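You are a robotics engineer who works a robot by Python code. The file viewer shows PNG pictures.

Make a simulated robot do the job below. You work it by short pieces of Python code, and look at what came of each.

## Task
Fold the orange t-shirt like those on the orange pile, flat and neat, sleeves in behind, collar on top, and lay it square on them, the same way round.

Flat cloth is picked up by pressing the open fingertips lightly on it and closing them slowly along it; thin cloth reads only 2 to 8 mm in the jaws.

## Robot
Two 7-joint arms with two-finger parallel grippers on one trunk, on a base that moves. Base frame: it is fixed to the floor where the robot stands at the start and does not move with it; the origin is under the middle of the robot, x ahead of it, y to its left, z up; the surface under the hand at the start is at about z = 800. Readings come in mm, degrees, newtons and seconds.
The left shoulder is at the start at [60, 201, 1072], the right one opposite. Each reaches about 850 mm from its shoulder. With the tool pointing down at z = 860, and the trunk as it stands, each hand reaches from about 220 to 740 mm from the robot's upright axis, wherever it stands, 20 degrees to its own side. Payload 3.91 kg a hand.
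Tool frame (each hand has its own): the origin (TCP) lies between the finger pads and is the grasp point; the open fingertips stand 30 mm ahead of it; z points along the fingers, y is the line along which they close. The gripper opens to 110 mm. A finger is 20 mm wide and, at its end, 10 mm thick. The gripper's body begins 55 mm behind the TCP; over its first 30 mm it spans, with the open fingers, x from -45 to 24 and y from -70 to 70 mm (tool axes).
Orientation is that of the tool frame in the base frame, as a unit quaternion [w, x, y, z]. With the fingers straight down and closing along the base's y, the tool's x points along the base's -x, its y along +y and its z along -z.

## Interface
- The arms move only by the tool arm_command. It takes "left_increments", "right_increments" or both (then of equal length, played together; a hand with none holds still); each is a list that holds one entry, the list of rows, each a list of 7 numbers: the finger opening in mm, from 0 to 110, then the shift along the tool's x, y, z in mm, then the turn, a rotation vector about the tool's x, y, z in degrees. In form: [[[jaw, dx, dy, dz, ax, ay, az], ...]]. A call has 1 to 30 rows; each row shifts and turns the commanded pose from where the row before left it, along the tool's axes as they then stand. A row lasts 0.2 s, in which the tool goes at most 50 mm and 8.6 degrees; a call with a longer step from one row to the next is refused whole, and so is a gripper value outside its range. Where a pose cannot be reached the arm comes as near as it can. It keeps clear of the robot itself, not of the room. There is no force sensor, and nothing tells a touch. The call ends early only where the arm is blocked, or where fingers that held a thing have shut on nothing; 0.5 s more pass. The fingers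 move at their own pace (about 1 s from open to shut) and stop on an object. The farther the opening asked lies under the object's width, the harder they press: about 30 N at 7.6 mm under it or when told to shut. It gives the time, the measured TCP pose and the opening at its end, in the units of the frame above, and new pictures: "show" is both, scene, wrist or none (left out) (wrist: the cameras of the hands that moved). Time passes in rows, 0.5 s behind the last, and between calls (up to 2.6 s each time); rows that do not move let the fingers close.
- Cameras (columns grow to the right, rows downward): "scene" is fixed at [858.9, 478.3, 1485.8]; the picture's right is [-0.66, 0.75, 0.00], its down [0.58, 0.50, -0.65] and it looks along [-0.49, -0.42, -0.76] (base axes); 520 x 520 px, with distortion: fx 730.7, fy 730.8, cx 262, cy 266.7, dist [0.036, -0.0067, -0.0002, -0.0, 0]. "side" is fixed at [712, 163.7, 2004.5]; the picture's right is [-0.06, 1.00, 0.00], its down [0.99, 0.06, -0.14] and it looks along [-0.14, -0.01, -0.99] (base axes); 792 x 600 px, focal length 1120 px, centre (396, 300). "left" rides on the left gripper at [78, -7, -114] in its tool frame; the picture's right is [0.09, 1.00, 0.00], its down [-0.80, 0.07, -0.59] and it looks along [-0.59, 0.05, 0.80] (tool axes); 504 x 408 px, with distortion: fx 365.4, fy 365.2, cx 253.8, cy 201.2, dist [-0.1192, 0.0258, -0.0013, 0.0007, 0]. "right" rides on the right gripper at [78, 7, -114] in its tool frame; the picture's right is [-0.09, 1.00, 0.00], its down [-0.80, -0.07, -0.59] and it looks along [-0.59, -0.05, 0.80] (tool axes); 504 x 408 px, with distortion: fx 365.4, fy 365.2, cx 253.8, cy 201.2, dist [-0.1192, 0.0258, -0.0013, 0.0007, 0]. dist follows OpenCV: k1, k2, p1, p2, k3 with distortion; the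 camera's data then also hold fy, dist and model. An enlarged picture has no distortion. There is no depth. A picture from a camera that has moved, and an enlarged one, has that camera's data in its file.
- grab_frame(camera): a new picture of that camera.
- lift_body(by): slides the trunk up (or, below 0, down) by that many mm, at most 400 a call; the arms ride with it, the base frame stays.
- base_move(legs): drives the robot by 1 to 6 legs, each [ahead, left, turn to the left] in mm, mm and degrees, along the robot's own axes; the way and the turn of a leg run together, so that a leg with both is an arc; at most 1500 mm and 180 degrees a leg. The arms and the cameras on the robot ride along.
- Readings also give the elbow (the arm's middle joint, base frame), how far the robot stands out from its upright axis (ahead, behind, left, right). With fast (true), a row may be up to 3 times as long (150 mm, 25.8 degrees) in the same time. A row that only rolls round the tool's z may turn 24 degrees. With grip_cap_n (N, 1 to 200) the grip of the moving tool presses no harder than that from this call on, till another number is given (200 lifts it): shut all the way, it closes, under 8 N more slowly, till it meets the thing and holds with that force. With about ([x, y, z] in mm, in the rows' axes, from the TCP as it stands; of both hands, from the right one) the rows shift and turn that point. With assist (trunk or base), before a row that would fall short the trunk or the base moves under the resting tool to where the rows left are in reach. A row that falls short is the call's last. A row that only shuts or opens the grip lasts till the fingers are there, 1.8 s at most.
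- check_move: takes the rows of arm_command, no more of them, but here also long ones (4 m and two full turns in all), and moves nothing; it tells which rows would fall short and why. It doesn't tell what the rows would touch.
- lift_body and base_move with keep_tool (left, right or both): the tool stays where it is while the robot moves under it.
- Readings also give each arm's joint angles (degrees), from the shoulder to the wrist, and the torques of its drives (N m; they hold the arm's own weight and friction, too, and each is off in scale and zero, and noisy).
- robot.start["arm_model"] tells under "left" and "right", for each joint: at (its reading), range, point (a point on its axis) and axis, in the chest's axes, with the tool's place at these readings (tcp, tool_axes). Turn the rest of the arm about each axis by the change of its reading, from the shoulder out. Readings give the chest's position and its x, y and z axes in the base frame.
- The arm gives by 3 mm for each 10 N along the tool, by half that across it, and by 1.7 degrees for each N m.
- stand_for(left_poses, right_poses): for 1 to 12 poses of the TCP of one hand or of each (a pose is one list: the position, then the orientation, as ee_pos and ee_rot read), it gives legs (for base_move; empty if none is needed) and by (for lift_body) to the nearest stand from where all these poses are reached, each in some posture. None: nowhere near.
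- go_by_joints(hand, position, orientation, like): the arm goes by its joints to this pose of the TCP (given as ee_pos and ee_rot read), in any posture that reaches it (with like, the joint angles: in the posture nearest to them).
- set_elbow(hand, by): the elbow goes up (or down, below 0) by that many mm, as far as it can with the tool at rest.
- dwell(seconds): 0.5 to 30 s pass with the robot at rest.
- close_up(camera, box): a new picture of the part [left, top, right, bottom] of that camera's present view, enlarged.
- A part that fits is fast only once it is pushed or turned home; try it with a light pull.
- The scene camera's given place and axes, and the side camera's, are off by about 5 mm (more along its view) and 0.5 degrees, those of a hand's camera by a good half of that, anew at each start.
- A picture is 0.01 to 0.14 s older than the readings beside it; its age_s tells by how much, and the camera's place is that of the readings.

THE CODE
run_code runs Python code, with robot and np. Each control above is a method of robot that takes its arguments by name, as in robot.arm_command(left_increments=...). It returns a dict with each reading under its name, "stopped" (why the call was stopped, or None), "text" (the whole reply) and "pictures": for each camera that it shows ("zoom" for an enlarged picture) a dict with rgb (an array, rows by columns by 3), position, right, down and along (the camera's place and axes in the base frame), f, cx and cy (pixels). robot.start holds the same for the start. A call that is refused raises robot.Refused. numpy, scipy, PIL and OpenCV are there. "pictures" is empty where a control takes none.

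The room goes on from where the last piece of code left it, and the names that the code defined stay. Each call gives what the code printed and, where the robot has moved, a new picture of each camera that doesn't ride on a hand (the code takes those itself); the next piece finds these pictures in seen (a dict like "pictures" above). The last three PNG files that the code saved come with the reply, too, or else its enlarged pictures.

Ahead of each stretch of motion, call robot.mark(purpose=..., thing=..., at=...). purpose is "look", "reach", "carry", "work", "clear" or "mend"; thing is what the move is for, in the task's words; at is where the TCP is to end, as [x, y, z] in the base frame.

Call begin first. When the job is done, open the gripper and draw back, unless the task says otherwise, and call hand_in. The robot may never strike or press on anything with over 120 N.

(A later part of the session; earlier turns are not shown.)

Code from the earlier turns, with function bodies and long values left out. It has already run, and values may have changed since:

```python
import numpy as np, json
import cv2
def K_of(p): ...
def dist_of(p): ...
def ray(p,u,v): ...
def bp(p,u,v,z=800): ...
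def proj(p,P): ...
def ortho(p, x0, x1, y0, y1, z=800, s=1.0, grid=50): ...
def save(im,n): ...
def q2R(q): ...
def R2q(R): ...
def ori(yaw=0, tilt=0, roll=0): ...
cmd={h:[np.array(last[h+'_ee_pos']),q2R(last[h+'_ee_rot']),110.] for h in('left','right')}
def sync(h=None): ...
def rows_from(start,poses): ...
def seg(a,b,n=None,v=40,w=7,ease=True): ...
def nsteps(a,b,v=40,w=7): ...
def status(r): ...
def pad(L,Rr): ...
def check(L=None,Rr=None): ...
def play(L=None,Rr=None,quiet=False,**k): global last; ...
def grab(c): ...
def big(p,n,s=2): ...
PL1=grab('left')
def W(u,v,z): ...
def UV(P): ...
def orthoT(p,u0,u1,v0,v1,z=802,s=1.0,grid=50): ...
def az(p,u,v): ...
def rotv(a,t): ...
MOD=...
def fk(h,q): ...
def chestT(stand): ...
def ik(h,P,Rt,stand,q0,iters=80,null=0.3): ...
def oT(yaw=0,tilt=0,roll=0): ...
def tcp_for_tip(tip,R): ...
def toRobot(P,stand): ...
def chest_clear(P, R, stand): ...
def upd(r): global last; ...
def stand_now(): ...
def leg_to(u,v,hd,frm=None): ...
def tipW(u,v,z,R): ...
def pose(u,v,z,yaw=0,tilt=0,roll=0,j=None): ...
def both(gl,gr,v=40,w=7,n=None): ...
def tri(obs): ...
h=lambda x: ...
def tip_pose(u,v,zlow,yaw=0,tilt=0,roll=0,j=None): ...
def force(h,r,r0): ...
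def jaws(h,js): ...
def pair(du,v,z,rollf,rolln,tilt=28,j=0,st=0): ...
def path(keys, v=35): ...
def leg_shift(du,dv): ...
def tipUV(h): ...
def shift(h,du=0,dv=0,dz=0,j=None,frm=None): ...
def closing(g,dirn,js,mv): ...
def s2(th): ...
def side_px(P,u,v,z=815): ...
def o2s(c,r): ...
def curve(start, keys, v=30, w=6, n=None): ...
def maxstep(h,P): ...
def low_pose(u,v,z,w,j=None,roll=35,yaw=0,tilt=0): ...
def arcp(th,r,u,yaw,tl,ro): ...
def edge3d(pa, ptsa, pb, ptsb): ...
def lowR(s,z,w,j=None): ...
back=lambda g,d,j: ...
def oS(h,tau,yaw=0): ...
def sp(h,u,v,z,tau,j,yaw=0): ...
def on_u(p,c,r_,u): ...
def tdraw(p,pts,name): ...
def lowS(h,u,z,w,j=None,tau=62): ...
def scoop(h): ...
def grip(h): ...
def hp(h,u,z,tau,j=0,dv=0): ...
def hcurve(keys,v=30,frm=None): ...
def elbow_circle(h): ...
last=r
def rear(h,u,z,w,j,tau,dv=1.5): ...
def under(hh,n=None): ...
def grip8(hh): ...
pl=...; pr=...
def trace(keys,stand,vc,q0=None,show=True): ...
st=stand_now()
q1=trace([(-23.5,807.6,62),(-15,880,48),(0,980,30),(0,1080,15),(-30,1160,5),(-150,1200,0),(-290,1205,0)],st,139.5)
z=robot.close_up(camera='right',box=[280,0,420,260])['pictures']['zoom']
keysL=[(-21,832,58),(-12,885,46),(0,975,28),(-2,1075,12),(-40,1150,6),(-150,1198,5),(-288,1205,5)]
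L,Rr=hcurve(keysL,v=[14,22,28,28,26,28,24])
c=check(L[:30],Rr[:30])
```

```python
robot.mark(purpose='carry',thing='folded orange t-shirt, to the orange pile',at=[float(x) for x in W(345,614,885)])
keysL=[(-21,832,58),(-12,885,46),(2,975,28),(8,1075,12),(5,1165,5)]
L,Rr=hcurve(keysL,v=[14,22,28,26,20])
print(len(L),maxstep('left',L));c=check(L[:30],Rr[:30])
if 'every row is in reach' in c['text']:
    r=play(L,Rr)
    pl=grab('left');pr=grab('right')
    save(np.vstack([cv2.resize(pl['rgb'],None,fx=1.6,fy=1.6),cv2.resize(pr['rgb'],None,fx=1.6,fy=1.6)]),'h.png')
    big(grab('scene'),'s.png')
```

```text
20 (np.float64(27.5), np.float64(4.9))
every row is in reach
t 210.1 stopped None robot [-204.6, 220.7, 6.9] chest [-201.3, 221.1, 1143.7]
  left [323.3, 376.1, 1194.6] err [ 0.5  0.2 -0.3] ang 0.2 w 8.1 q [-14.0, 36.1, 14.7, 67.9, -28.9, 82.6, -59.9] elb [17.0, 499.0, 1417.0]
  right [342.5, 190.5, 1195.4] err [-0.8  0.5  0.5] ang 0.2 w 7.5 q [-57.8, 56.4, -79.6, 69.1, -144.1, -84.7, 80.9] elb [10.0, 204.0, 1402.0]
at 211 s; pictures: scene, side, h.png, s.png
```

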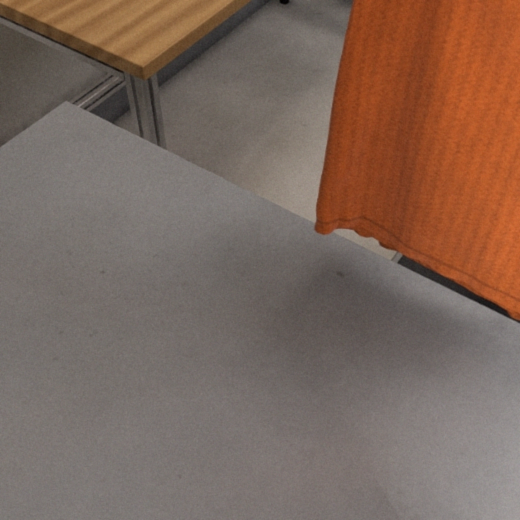

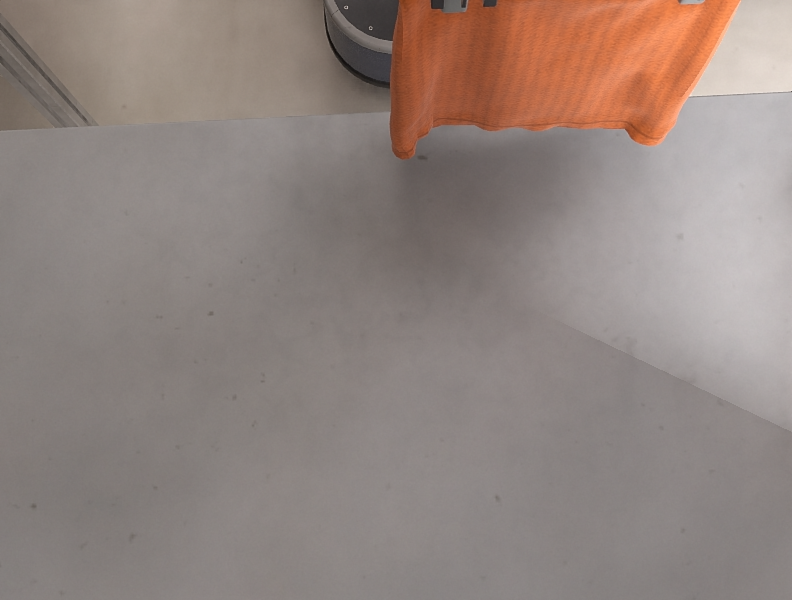

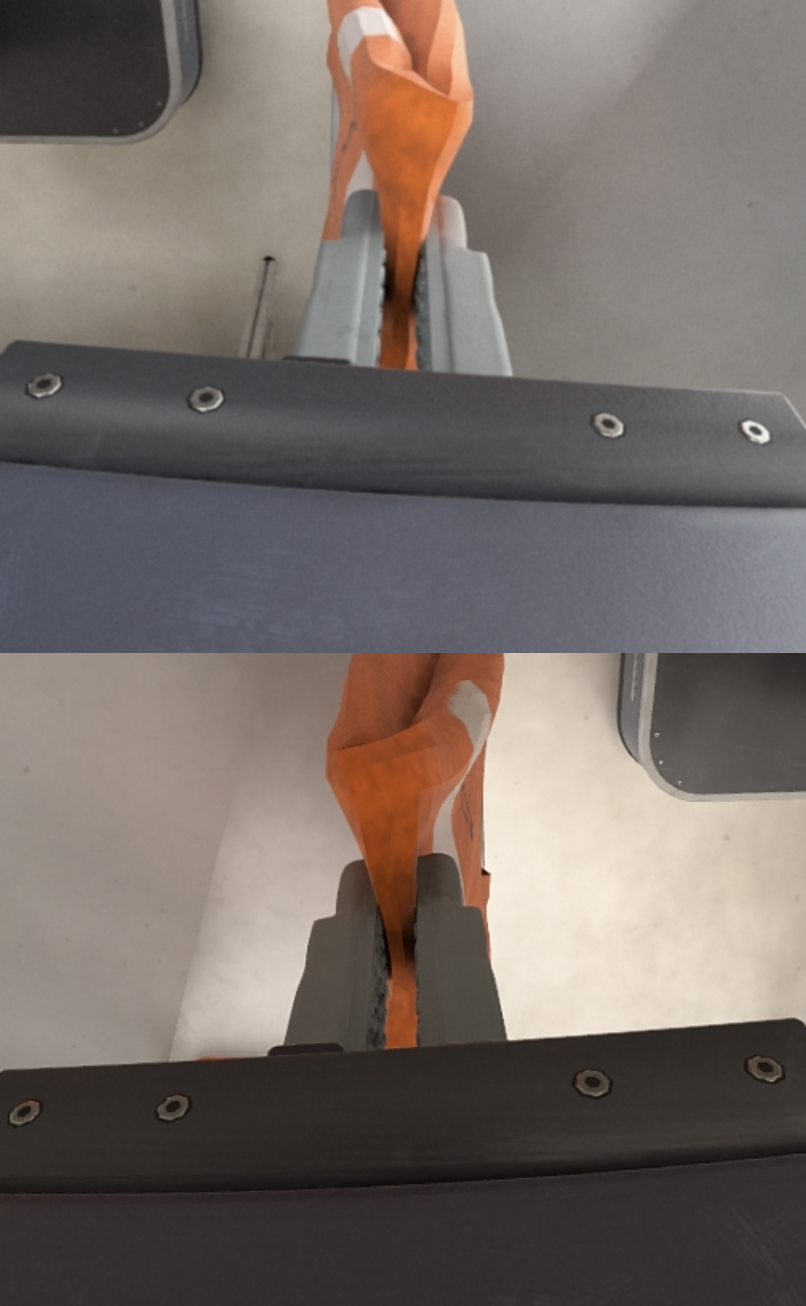

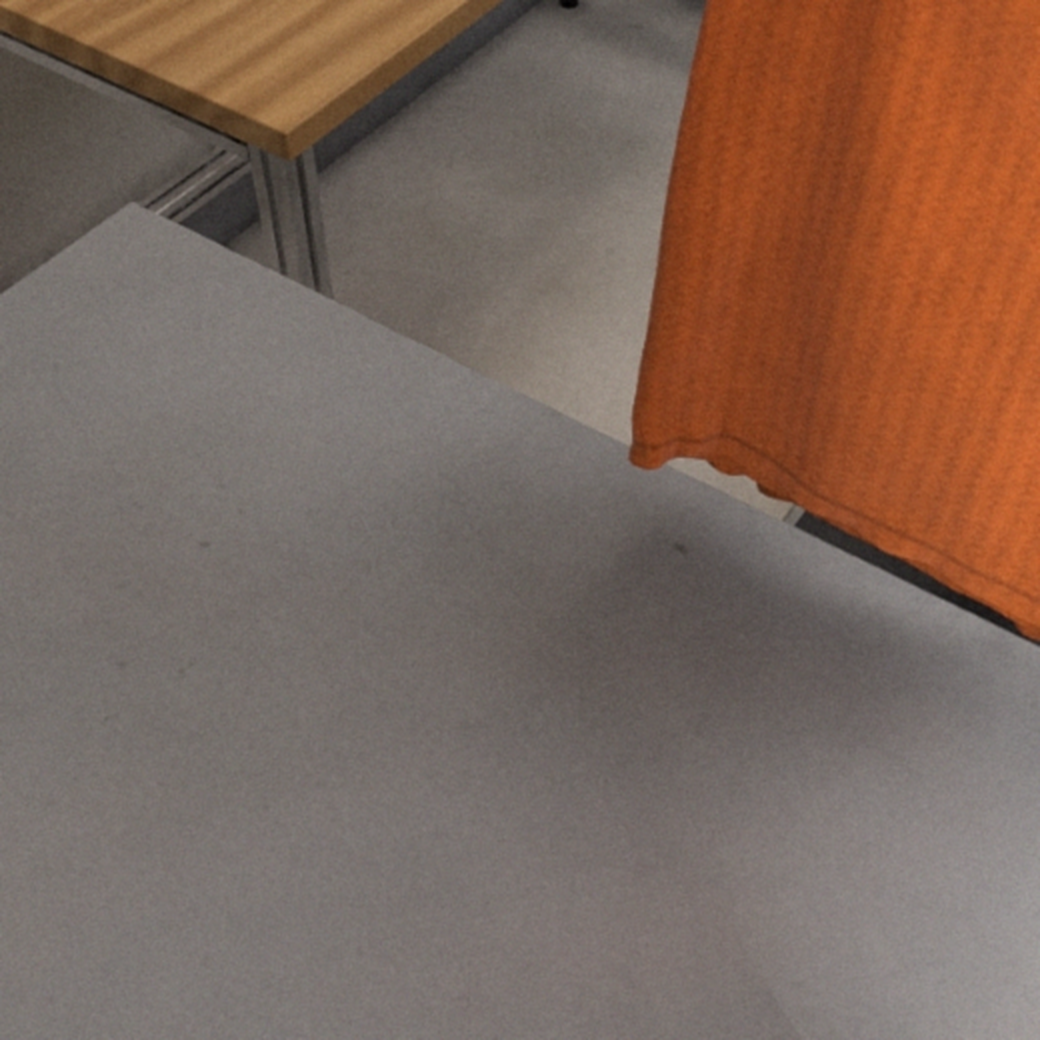

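```python
ps=grab('scene');pd=grab('side')
print('hem right corner',tri([(ps,323,232),(pd,402,157)]))
print('hem mid bump',tri([(ps,368,237),(pd,490,129)]))
save(orthoT(PL1,-100,480,380,900,z=836,s=1.5),'pile.png');big(PL1,'pl1.png')
L,Rr=hcurve([(-60,1198,5),(-170,1210,5),(-290,1210,5)],v=[22,28,22])
print(len(L));c=check(L,Rr)
```

```text
hem right corner (array([ 51.5,   6.8, 881.6]), [6.9, 6.9])
hem mid bump (array([ 52.3,  80.6, 925.9]), [11.7, 11.7])
15
every row is in reach
at 211 s; pictures: scene, side, pile.png, pl1.png
```

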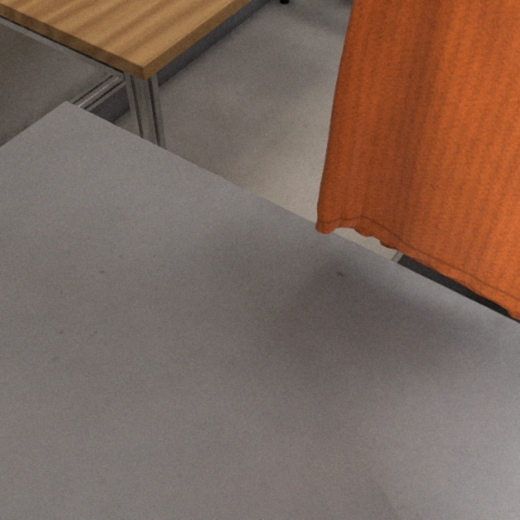

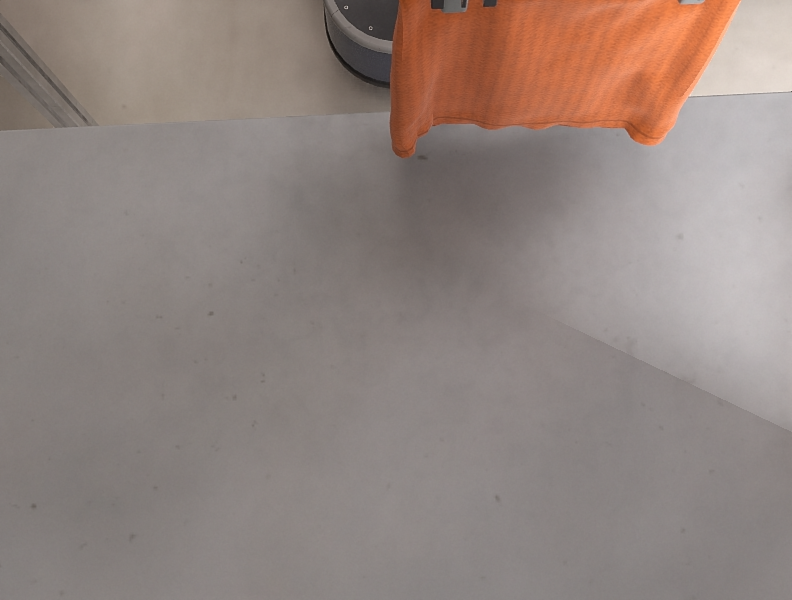

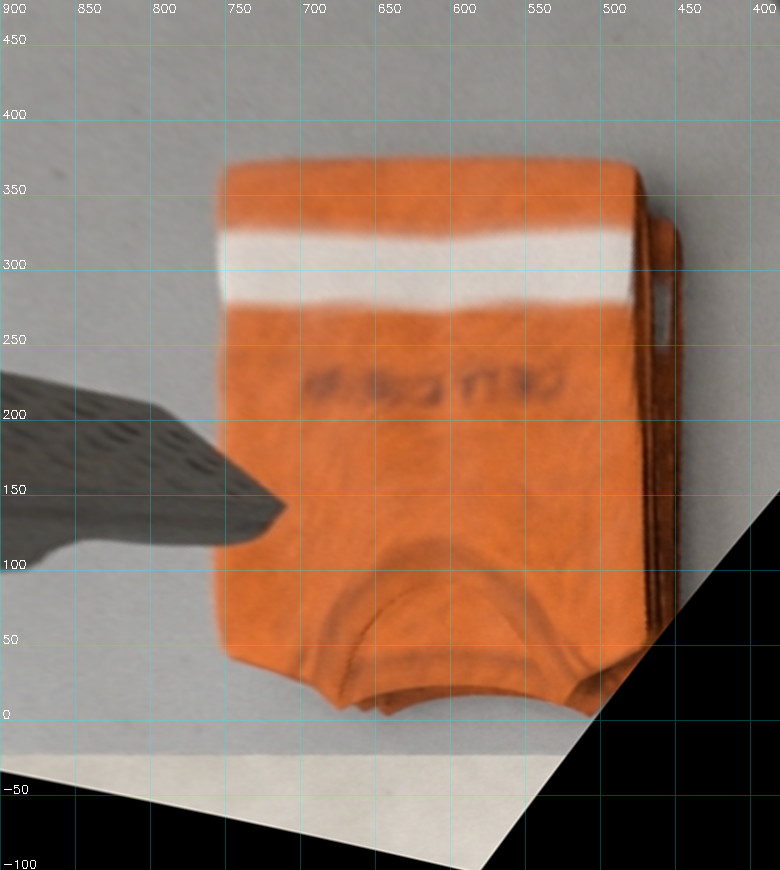

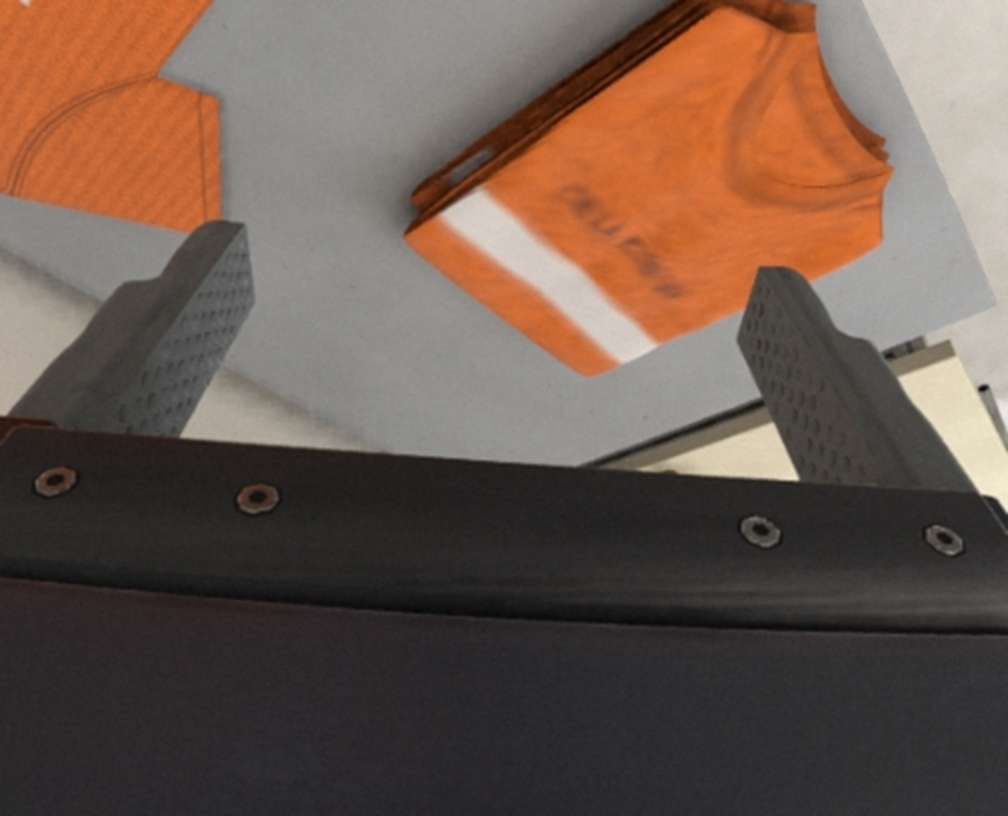

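```python
L,Rr=hcurve([(-90,1162,7),(-190,1138,10),(-286,1108,12)],v=[22,27,20])
print(len(L),maxstep('left',L));c=check(L,Rr)
if 'every row is in reach' in c['text']:
    r=play(L,Rr)
    if not r['stopped']:
        print(stand_now())
        r=robot.base_move(legs=[leg_to(-328,606,0.6)]);upd(r);status(r)
        print(stand_now(),tipUV('left'),tipUV('right'))
        PA=grab('left');PB=grab('right')
        save(np.vstack([cv2.resize(PA['rgb'],None,fx=1.6,fy=1.6),cv2.resize(PB['rgb'],None,fx=1.6,fy=1.6)]),'h.png')
        save(np.hstack([orthoT(PA,-100,420,400,830,z=836,s=1.4),orthoT(PB,-100,420,400,830,z=836,s=1.4)]),'o.png')
```

```text
16 (np.float64(27.4), np.float64(0.7))
every row is in reach
STOPPED time: 214.2
left_ee_pos: [116.7, 353.0, 1163.8]
left_ee_rot: [0.058, 0.665, 0.742, 0.066]
left_width: 8.1
left_joint angles: [-19.0, 5.6, 19.3, 116.6, -26.5, 65.0, -41.4]
left_joint torques: [-2.3, -7.94, 2.38, -4.79, 0.0, -0.1, 0.04]
left_elbow: [-150.0, 536.0, 1464.0]
right_ee_pos: [137.0, 167.3, 1164.5]
right_ee_rot: [-0.067, 0.742, -0.665, 0.058]
right_width: 7.5
right_joint angles: [-107.0, 41.9, -98.3, 117.1, -157.2, -63.4, 88.6]
right_joint torques: [-2.57, -6.39, -2.32, -4.61, 0.0, 0.12, 0.05]
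right_elbow: [-199.0, 135.0, 1454.0]
left joints allow a turn about the tool's z of: [130.0, -210.0]
right joints allow a turn about the tool's z of: [0.0, -260.0]
trunk travel left (down, up): [-588.0, 2.0]
robot x, y, heading: [-204.4, 220.7, 6.9]
stands out: [380.0, 290.0, 380.0, 290.0]
chest position: [-202.2, 221.0, 1143.9]
chest axes: [[0.9927, 0.1204, -0.0015], [-0.1204, 0.9927, -0.0004], [0.0014, 0.0006, 1.0]]
stopped in row 12 (right hand): the arm was blocked (arm near the robot's body); the commanded pose is now the measured one
t 214.2 stopped stopped in row 12 (right hand): the arm was blocked (arm near the robot's body); the commanded pose is now the measured one robot [-204.4, 220.7, 6.9] chest [-202.2, 221.0, 1143.9]
  left [116.7, 353.0, 1163.8] err [86.7  9.5 26.5] ang 1.9 w 8.1 q [-19.0, 5.6, 19.3, 116.6, -26.5, 65.0, -41.4] elb [-150.0, 536.0, 1464.0]
  right [137.0, 167.3, 1164.5] err [86.5  9.6 27.2] ang 1.8 w 7.5 q [-107.0, 41.9, -98.3, 117.1, -157.2, -63.4, 88.6] elb [-199.0, 135.0, 1454.0]
at 214 s; pictures: scene, side
```

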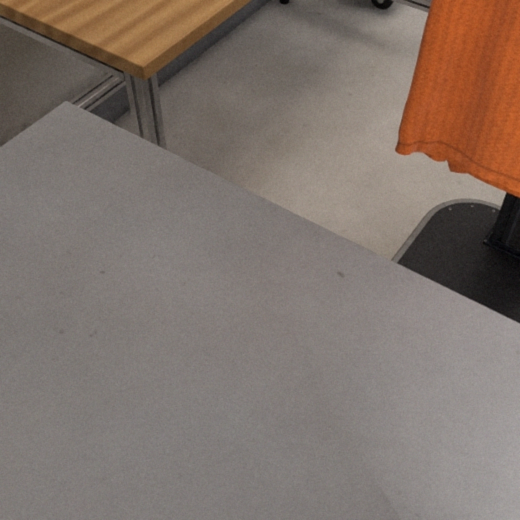

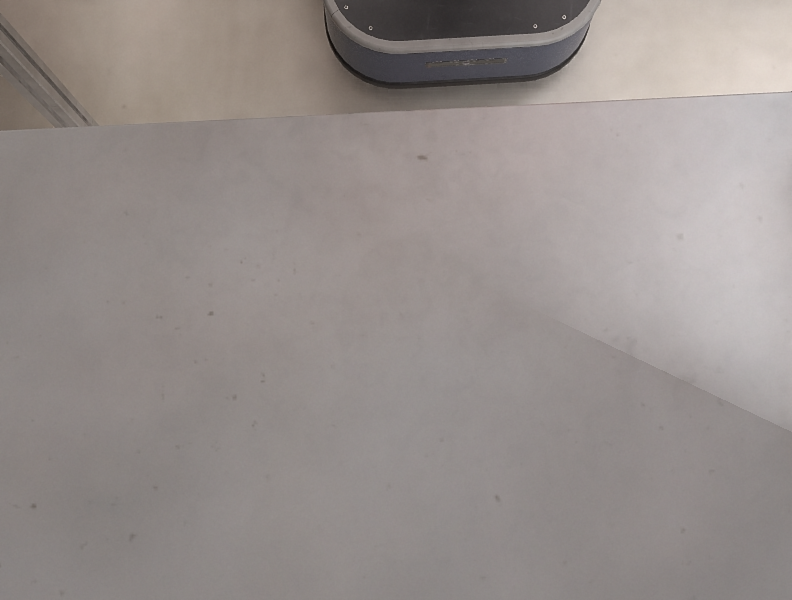

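```python
print(stand_now(),tipUV('left'),tipUV('right'),cmd['left'][2],cmd['right'][2])
r=robot.base_move(legs=[leg_to(-405,608,0.6)]);upd(r);status(r)
print(stand_now(),tipUV('left'),tipUV('right'))
PA=grab('left');PB=grab('right')
save(np.vstack([cv2.resize(PA['rgb'],None,fx=1.6,fy=1.6),cv2.resize(PB['rgb'],None,fx=1.6,fy=1.6)]),'h.png')
save(np.hstack([orthoT(PA,-100,420,400,830,z=836,s=1.4),orthoT(PB,-100,420,400,830,z=836,s=1.4)]),'o.png')
```

```text
(np.float64(-536.4398538265191), np.float64(136.69134291015985), np.float64(0.6153639112881546), np.float64(1143.9)) [-199.7  232.9 1134.3] [-199.9   46.2 1135. ] 0 0
t 220.8 stopped None robot [-122.5, 707.7, 6.4] chest [-119.1, 707.3, 1144.4]
  left [201.2, 836.0, 1164.2] err [0. 0. 0.] ang 0.0 w 8.1 q [-19.0, 5.6, 19.2, 116.7, -26.5, 64.9, -41.4] elb [-63.0, 1021.0, 1464.0]
  right [219.3, 650.1, 1164.2] err [0. 0. 0.] ang 0.0 w 7.5 q [-107.5, 39.3, -96.8, 117.3, -160.0, -62.1, 91.6] elb [-114.0, 607.0, 1460.0]
(np.float64(-400.4779029446183), np.float64(610.9356342963479), np.float64(0.003495321989706035), np.float64(1144.4)) [ -62.7  703.7 1134.7] [ -65.   517.  1134.7]
at 221 s; pictures: scene, side, h.png, o.png
```

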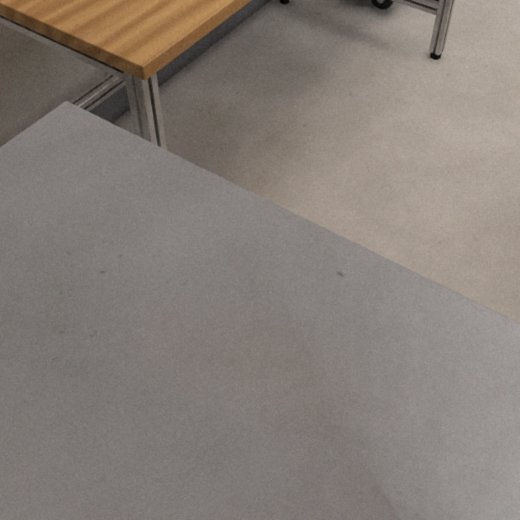

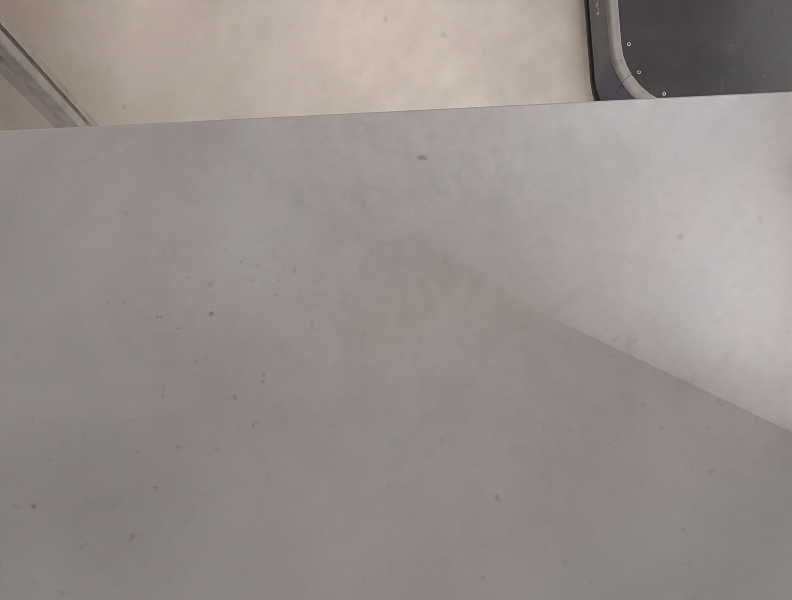

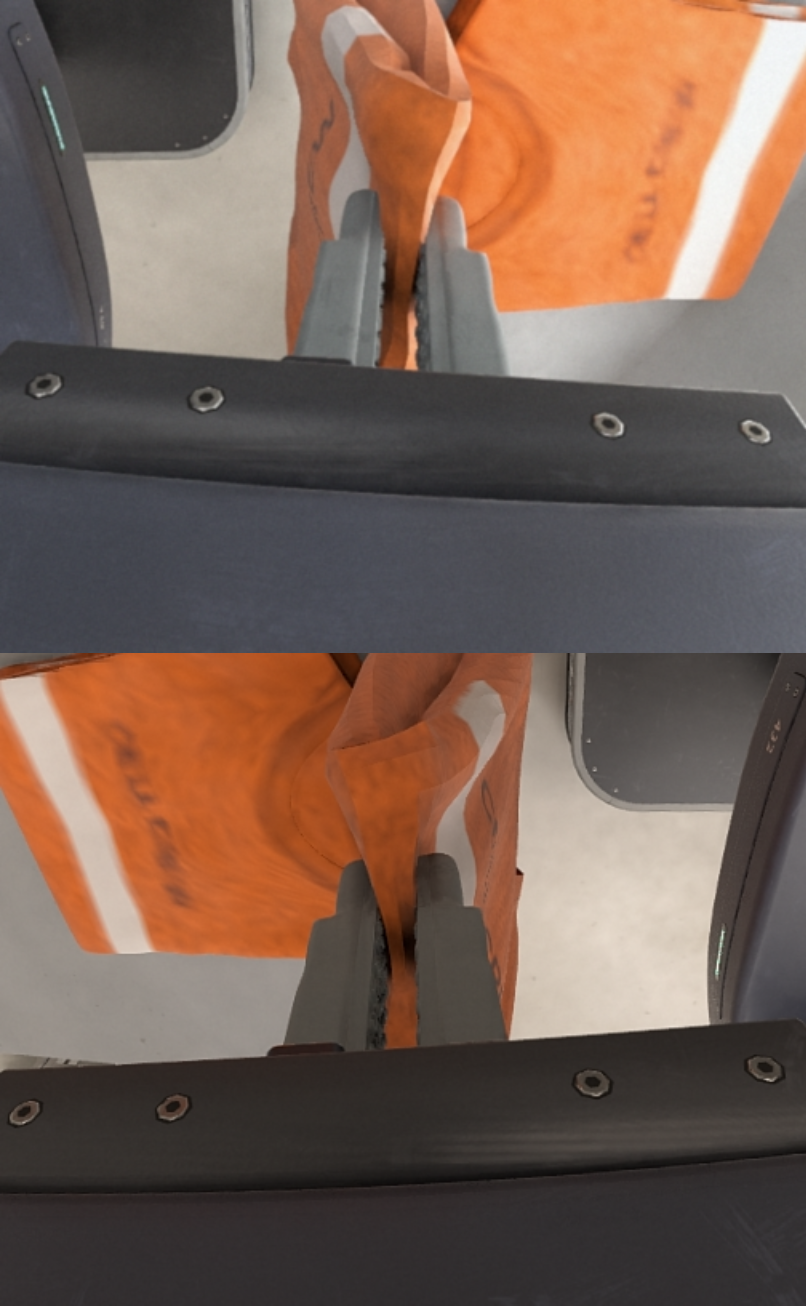

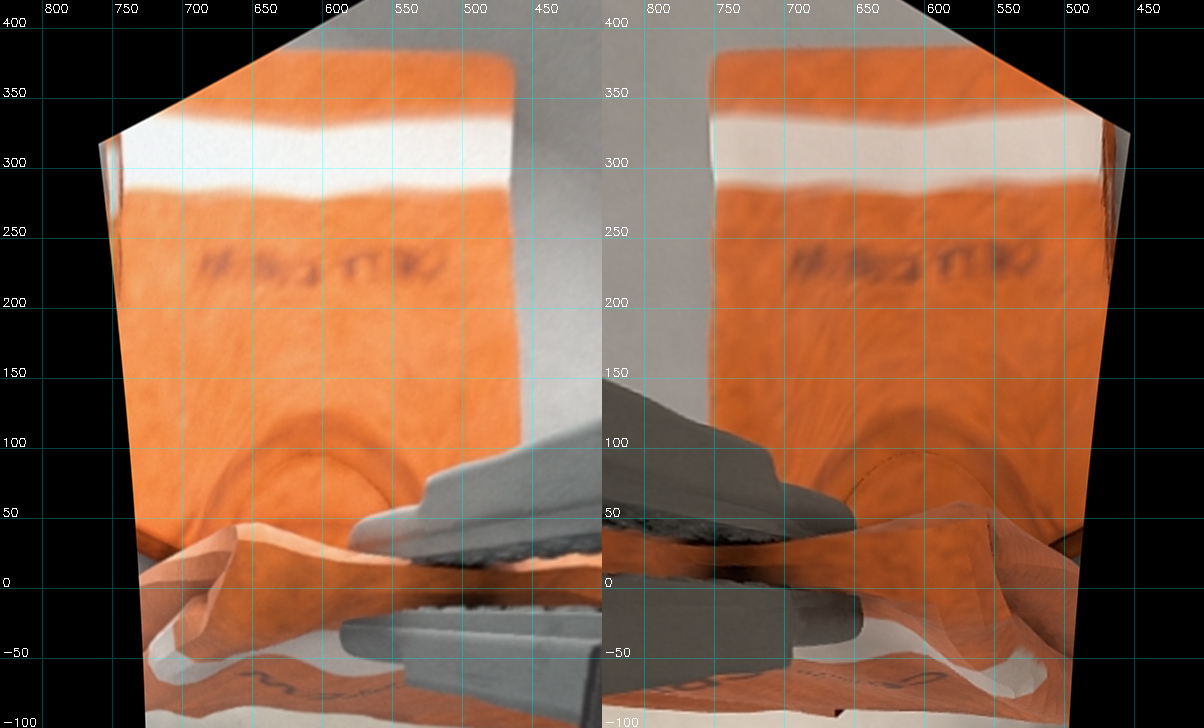

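```python
def ncc(a,b):
    a=a-cv2.GaussianBlur(a,(0,0),12);b=b-cv2.GaussianBlur(b,(0,0),12);return (a*b).sum()/np.sqrt((a*a).sum()*(b*b).sum())
g=lambda im:im[...,0].astype(np.float32)
for nm,box in(('print',(195,262,510,700)),('collar',(70,135,545,670))):
    best=[]
    for z in np.arange(825,866,1.):
        a=g(orthoT(PA,*box,z=z,s=1,grid=0));sc=[]
        for du in(-4,-2,0,2,4):
            b=g(orthoT(PB,box[0]+du,box[1]+du,box[2],box[3],z=z,s=1,grid=0));sc.append((ncc(a,b),du))
        best.append((max(sc),z))
    print(nm,max(best))
zz=846
save(np.hstack([orthoT(PA,-20,410,440,780,z=zz,s=1.5),orthoT(PB,-20,410,440,780,z=zz,s=1.5),orthoT(PL1,-20,410,440,780,z=zz,s=1.5)]),'o.png')
print(UV(PA['position']).round(),UV(PB['position']).round(),UV(PL1['position']).round())
```

```text
print ((np.float32(0.8423572), 4), np.float64(842.0))
collar ((np.float32(0.7837617), 4), np.float64(839.0))
[ -93.  783. 1275.] [ -97.  438. 1274.] [ -11.  208. 1311.]
at 221 s; pictures: o.png
```

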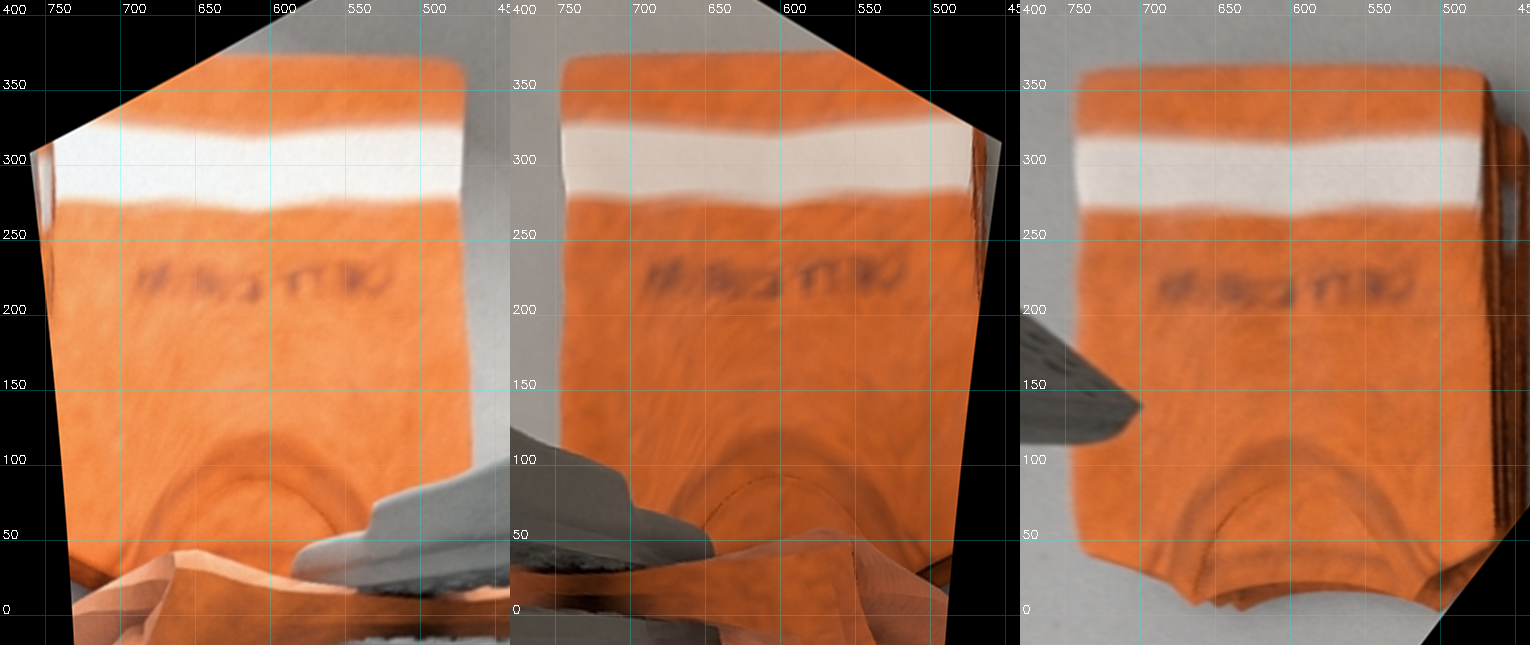

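```python
VL=607+93.3;VR=607-93.3
L,Rr=hcurve([(-66,1086,0)],v=14)
print(len(L),maxstep('left',L));c=check(L,Rr)
if 'every row is in reach' in c['text']:
    r=play(L,Rr)
    if not r['stopped']:
        s=stand_now()
        r=robot.base_move(legs=[leg_to(s[0]+192,s[1],s[2])]);upd(r);status(r)
        print(stand_now(),tipUV('left'),tipUV('right'))
        PA2=grab('left');PB2=grab('right')
        save(np.vstack([cv2.resize(PA2['rgb'],None,fx=1.6,fy=1.6),cv2.resize(PB2['rgb'],None,fx=1.6,fy=1.6)]),'h.png')
        save(np.hstack([orthoT(PA2,-100,420,400,830,z=846,s=1.4),orthoT(PB2,-100,420,400,830,z=846,s=1.4)]),'o.png')
```

```text
4 (np.float64(13.5), np.float64(2.8))
every row is in reach
t 222.8 stopped None robot [-122.4, 707.5, 6.4] chest [-118.6, 707.2, 1144.5]
  left [204.0, 832.2, 1115.9] err [ 0.4 -0.6 -0.1] ang 0.4 w 8.1 q [-16.2, 14.6, 17.2, 115.9, -23.4, 63.7, -43.4] elb [-11.0, 1012.0, 1460.0]
  right [223.8, 647.2, 1115.3] err [-0.2 -0.2 -0.7] ang 0.2 w 7.4 q [-91.7, 45.6, -87.4, 116.6, -151.8, -65.7, 81.8] elb [-61.0, 657.0, 1450.0]
t 224.7 stopped None robot [71.4, 725.1, 6.5] chest [72.6, 728.3, 1144.4]
  left [395.4, 853.6, 1115.7] err [0. 0. 0.] ang 0.0 w 8.1 q [-16.1, 14.6, 17.2, 116.0, -23.5, 63.6, -43.6] elb [180.0, 1033.0, 1460.0]
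  right [415.5, 668.2, 1115.4] err [0. 0. 0.] ang 0.0 w 7.4 q [-91.5, 45.6, -87.3, 116.5, -151.9, -65.8, 81.9] elb [130.0, 678.0, 1450.0]
(np.float64(-207.63116725094835), np.float64(610.7727469247533), np.float64(-0.007894280644108242), np.float64(1144.4)) [ 126.9  699.9 1085.7] [ 126.5  513.4 1085.4]
at 225 s; pictures: scene, side, h.png, o.png
```

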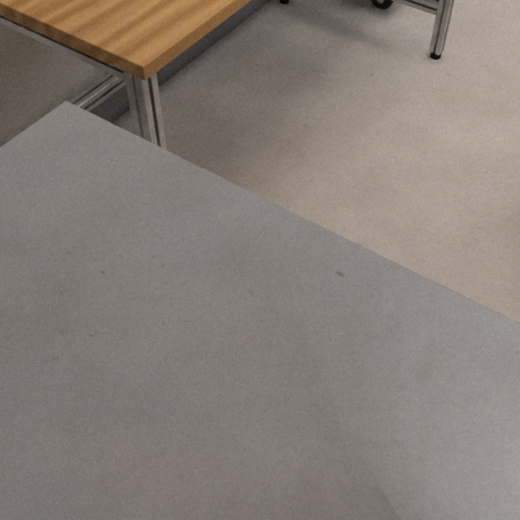

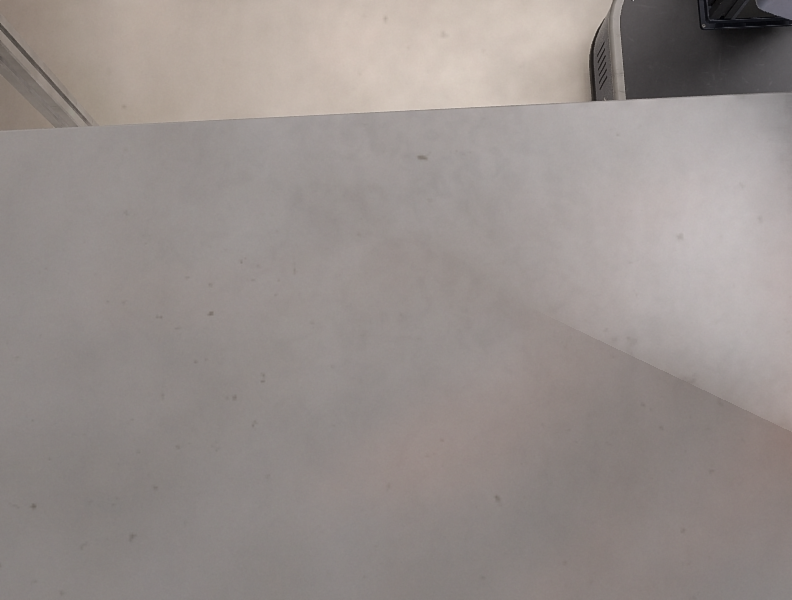

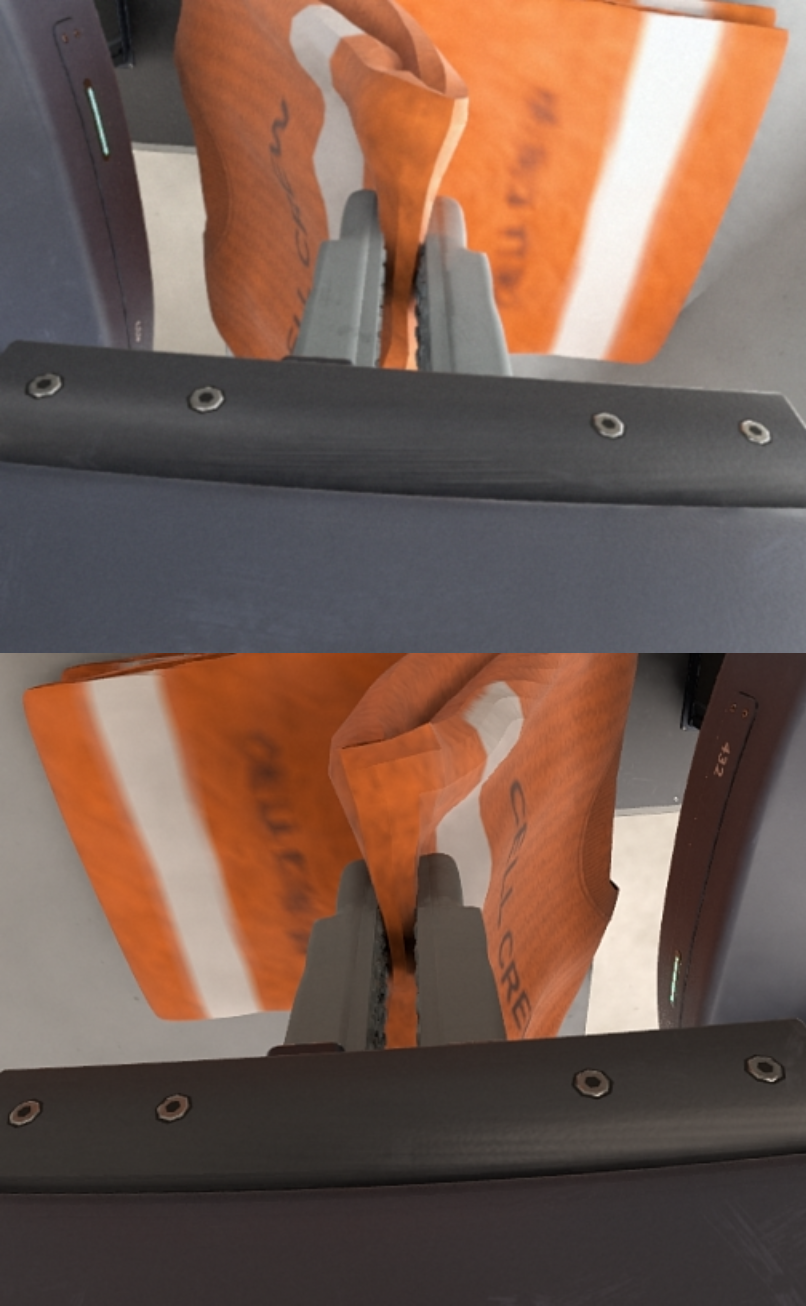

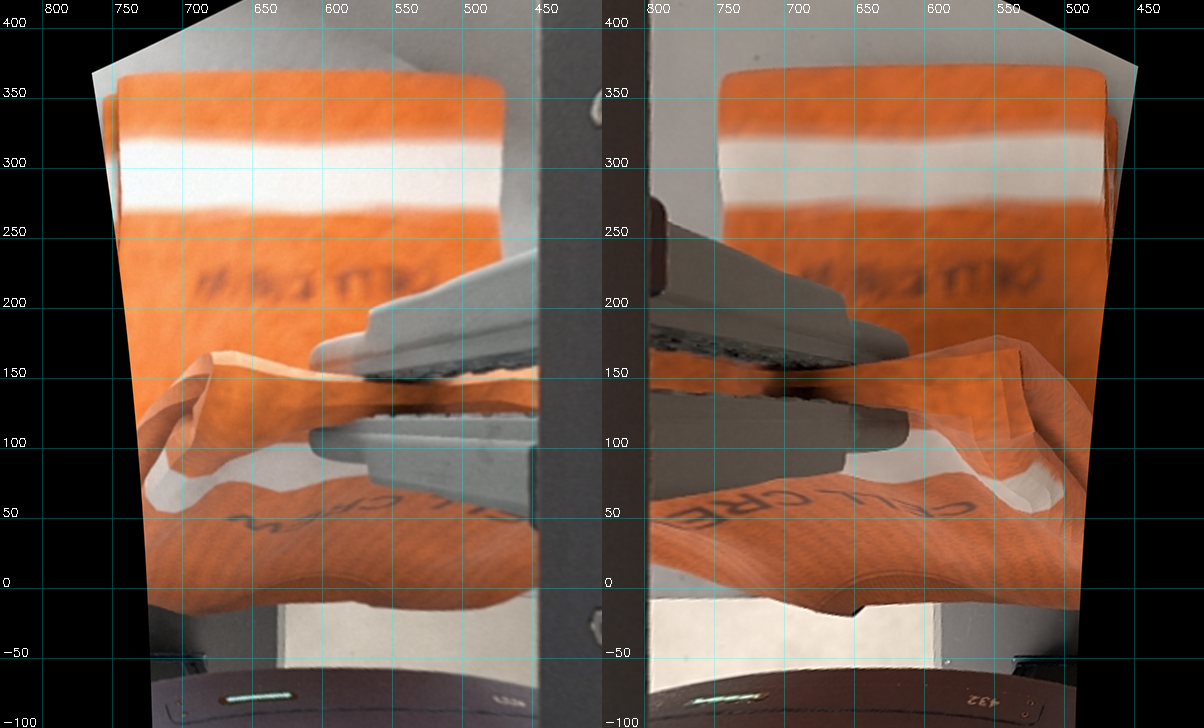

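```python
VL=700.2;VR=513.7
L,Rr=hcurve([(178,1074,-5),(228,1040,-11),(275,990,-17)],v=[14,17,14])
print(len(L),maxstep('left',L));c=check(L,Rr)
if 'every row is in reach' in c['text']:
    r=play(L,Rr)
    PA3=grab('left');PB3=grab('right')
    save(np.vstack([cv2.resize(PA3['rgb'],None,fx=1.6,fy=1.6),cv2.resize(PB3['rgb'],None,fx=1.6,fy=1.6)]),'h.png')
    save(np.hstack([orthoT(PA3,-100,420,400,830,z=850,s=1.4),orthoT(PB3,-100,420,400,830,z=850,s=1.4)]),'o.png')
```

```text
15 (np.float64(17.5), np.float64(1.6))
every row is in reach
t 228.9 stopped None robot [71.3, 725.1, 6.5] chest [73.4, 728.3, 1144.9]
  left [551.4, 870.9, 1019.5] err [ 0.2 -0.2  0.8] ang 0.4 w 8.1 q [-7.7, 50.3, 12.0, 77.5, -23.0, 76.9, -59.9] elb [360.0, 1004.0, 1360.0]
  right [571.2, 685.5, 1019.0] err [-0.5 -0.2  0.3] ang 0.4 w 7.3 q [-47.4, 68.1, -65.4, 78.1, -142.0, -82.5, 76.6] elb [344.0, 730.0, 1343.0]
at 229 s; pictures: scene, side, h.png, o.png
```

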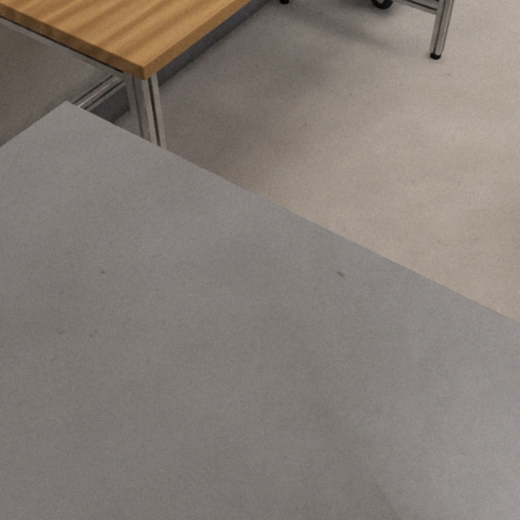

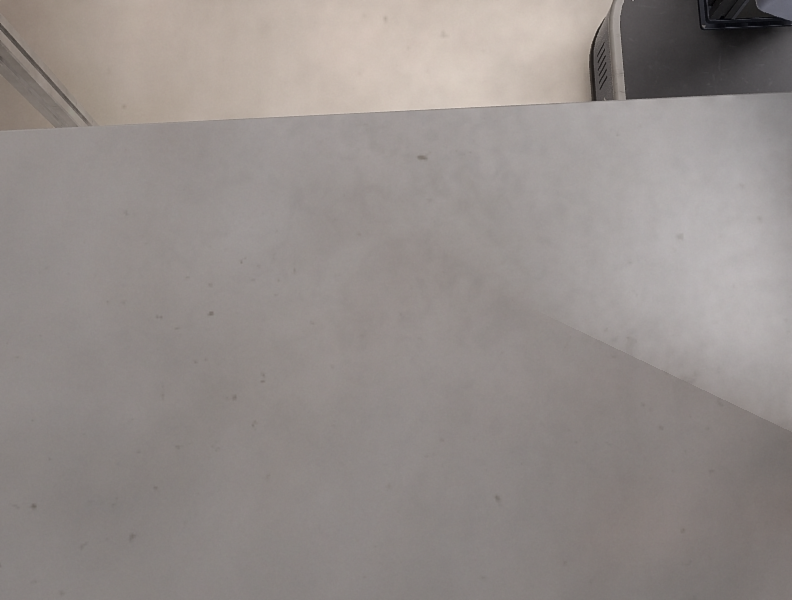

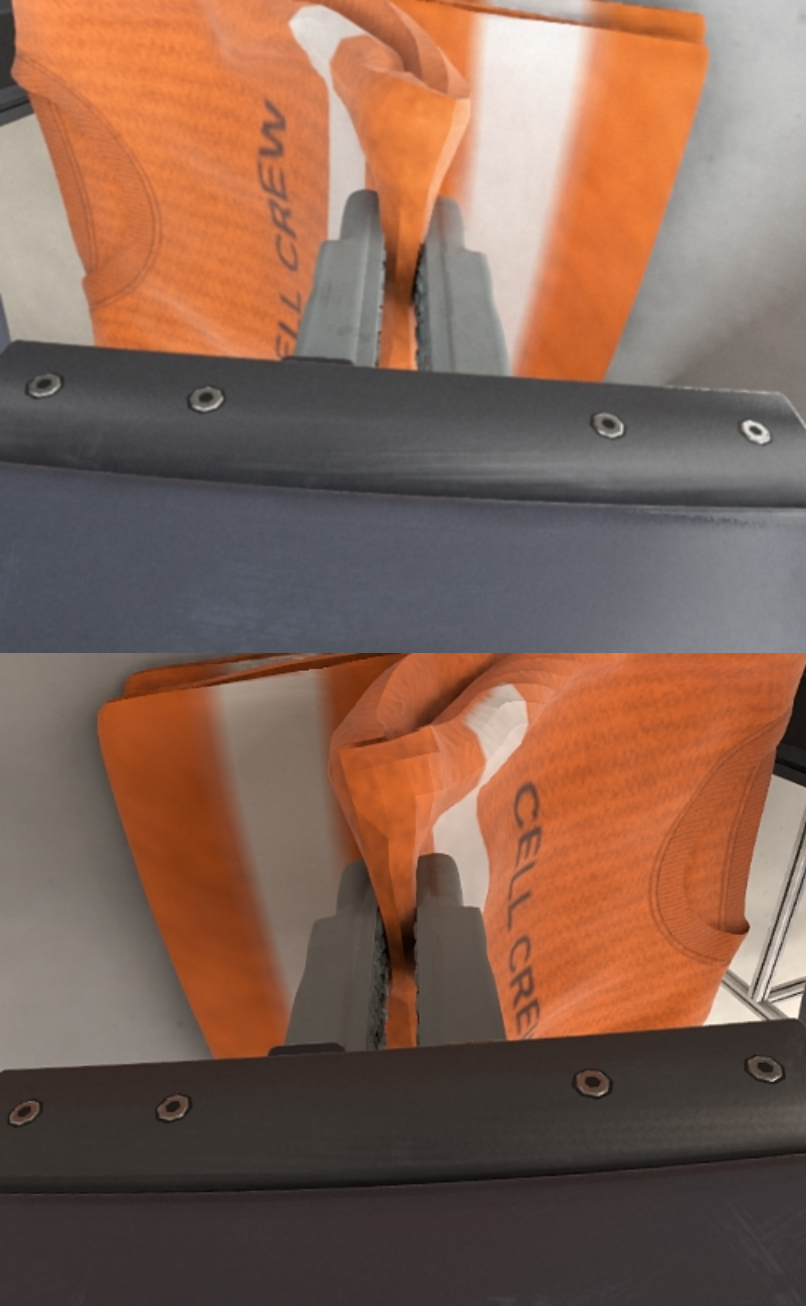

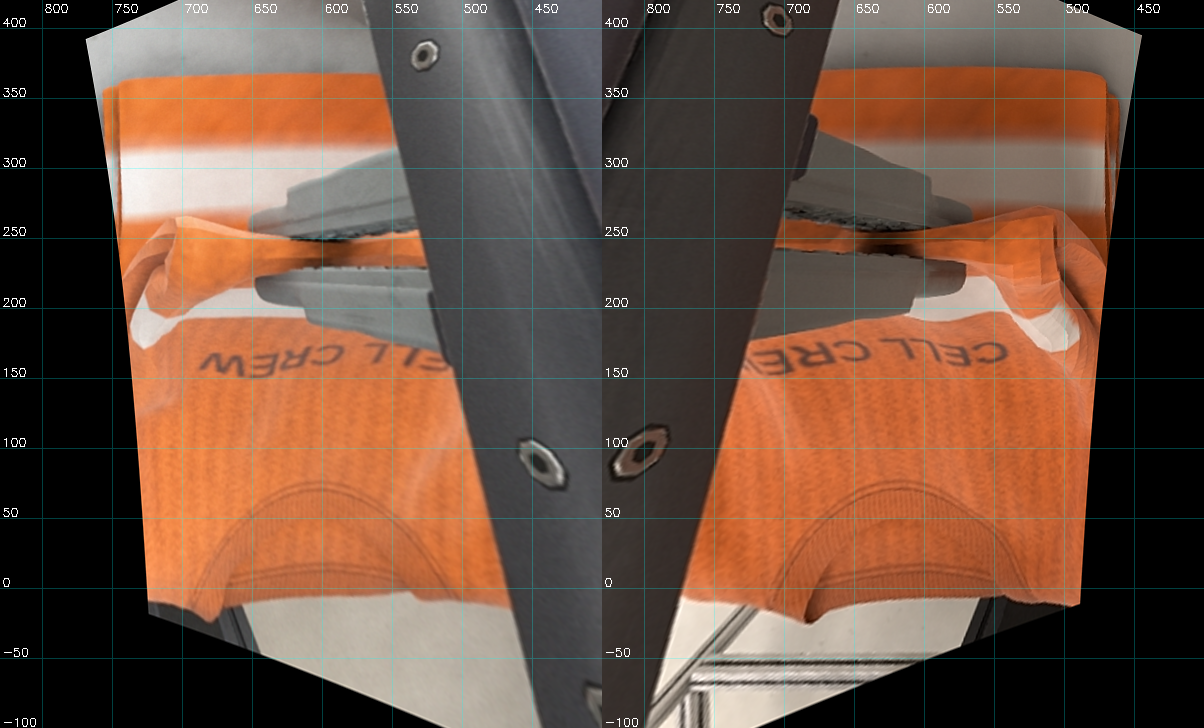

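```python
k=1.6
A=lambda x,y:(PA3,x/k,y/k);B=lambda x,y:(PB3,x/k,(y-653)/k)
print('left collar tip',tri([A(13,88),B(749,931)]))
for nm,box in(('collar front',(35,95,550,670)),('collar back',(-5,30,570,660)),('print',(145,185,600,690))):
    best=[]
    for z in np.arange(835,930,1.5):
        a=g(orthoT(PA3,*box,z=z,s=1,grid=0));sc=[]
        for du in(0,2,4):
            b=g(orthoT(PB3,box[0]+du,box[1]+du,box[2],box[3],z=z,s=1,grid=0));sc.append((ncc(a,b),du))
        best.append((max(sc),z))
    print(nm,max(best))
za=robot.close_up(camera='left',box=[0,0,200,230])['pictures']['zoom'];zb=robot.close_up(camera='right',box=[330,0,504,250])['pictures']['zoom']
save(np.hstack([za['rgb'],zb['rgb']]) if za['rgb'].shape[0]==zb['rgb'].shape[0] else za['rgb'],'z.png')
save(np.hstack([orthoT(PA3,-50,250,440,780,z=865,s=1.8),orthoT(PB3,-50,250,440,780,z=865,s=1.8)]),'o.png')
print(UV(PA3['position']).round(),UV(PB3['position']).round())
```

```text
left collar tip (array([-13.1, 675.4, 860.6]), [0.5, 0.5])
collar front ((np.float32(0.4803044), 0), np.float64(863.5))
collar back ((np.float32(0.73152), 0), np.float64(853.0))
print ((np.float32(0.46316856), 2), np.float64(892.0))
[ 311.  779. 1130.] [ 311.  435. 1129.]
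at 229 s; pictures: z.png, o.png
```

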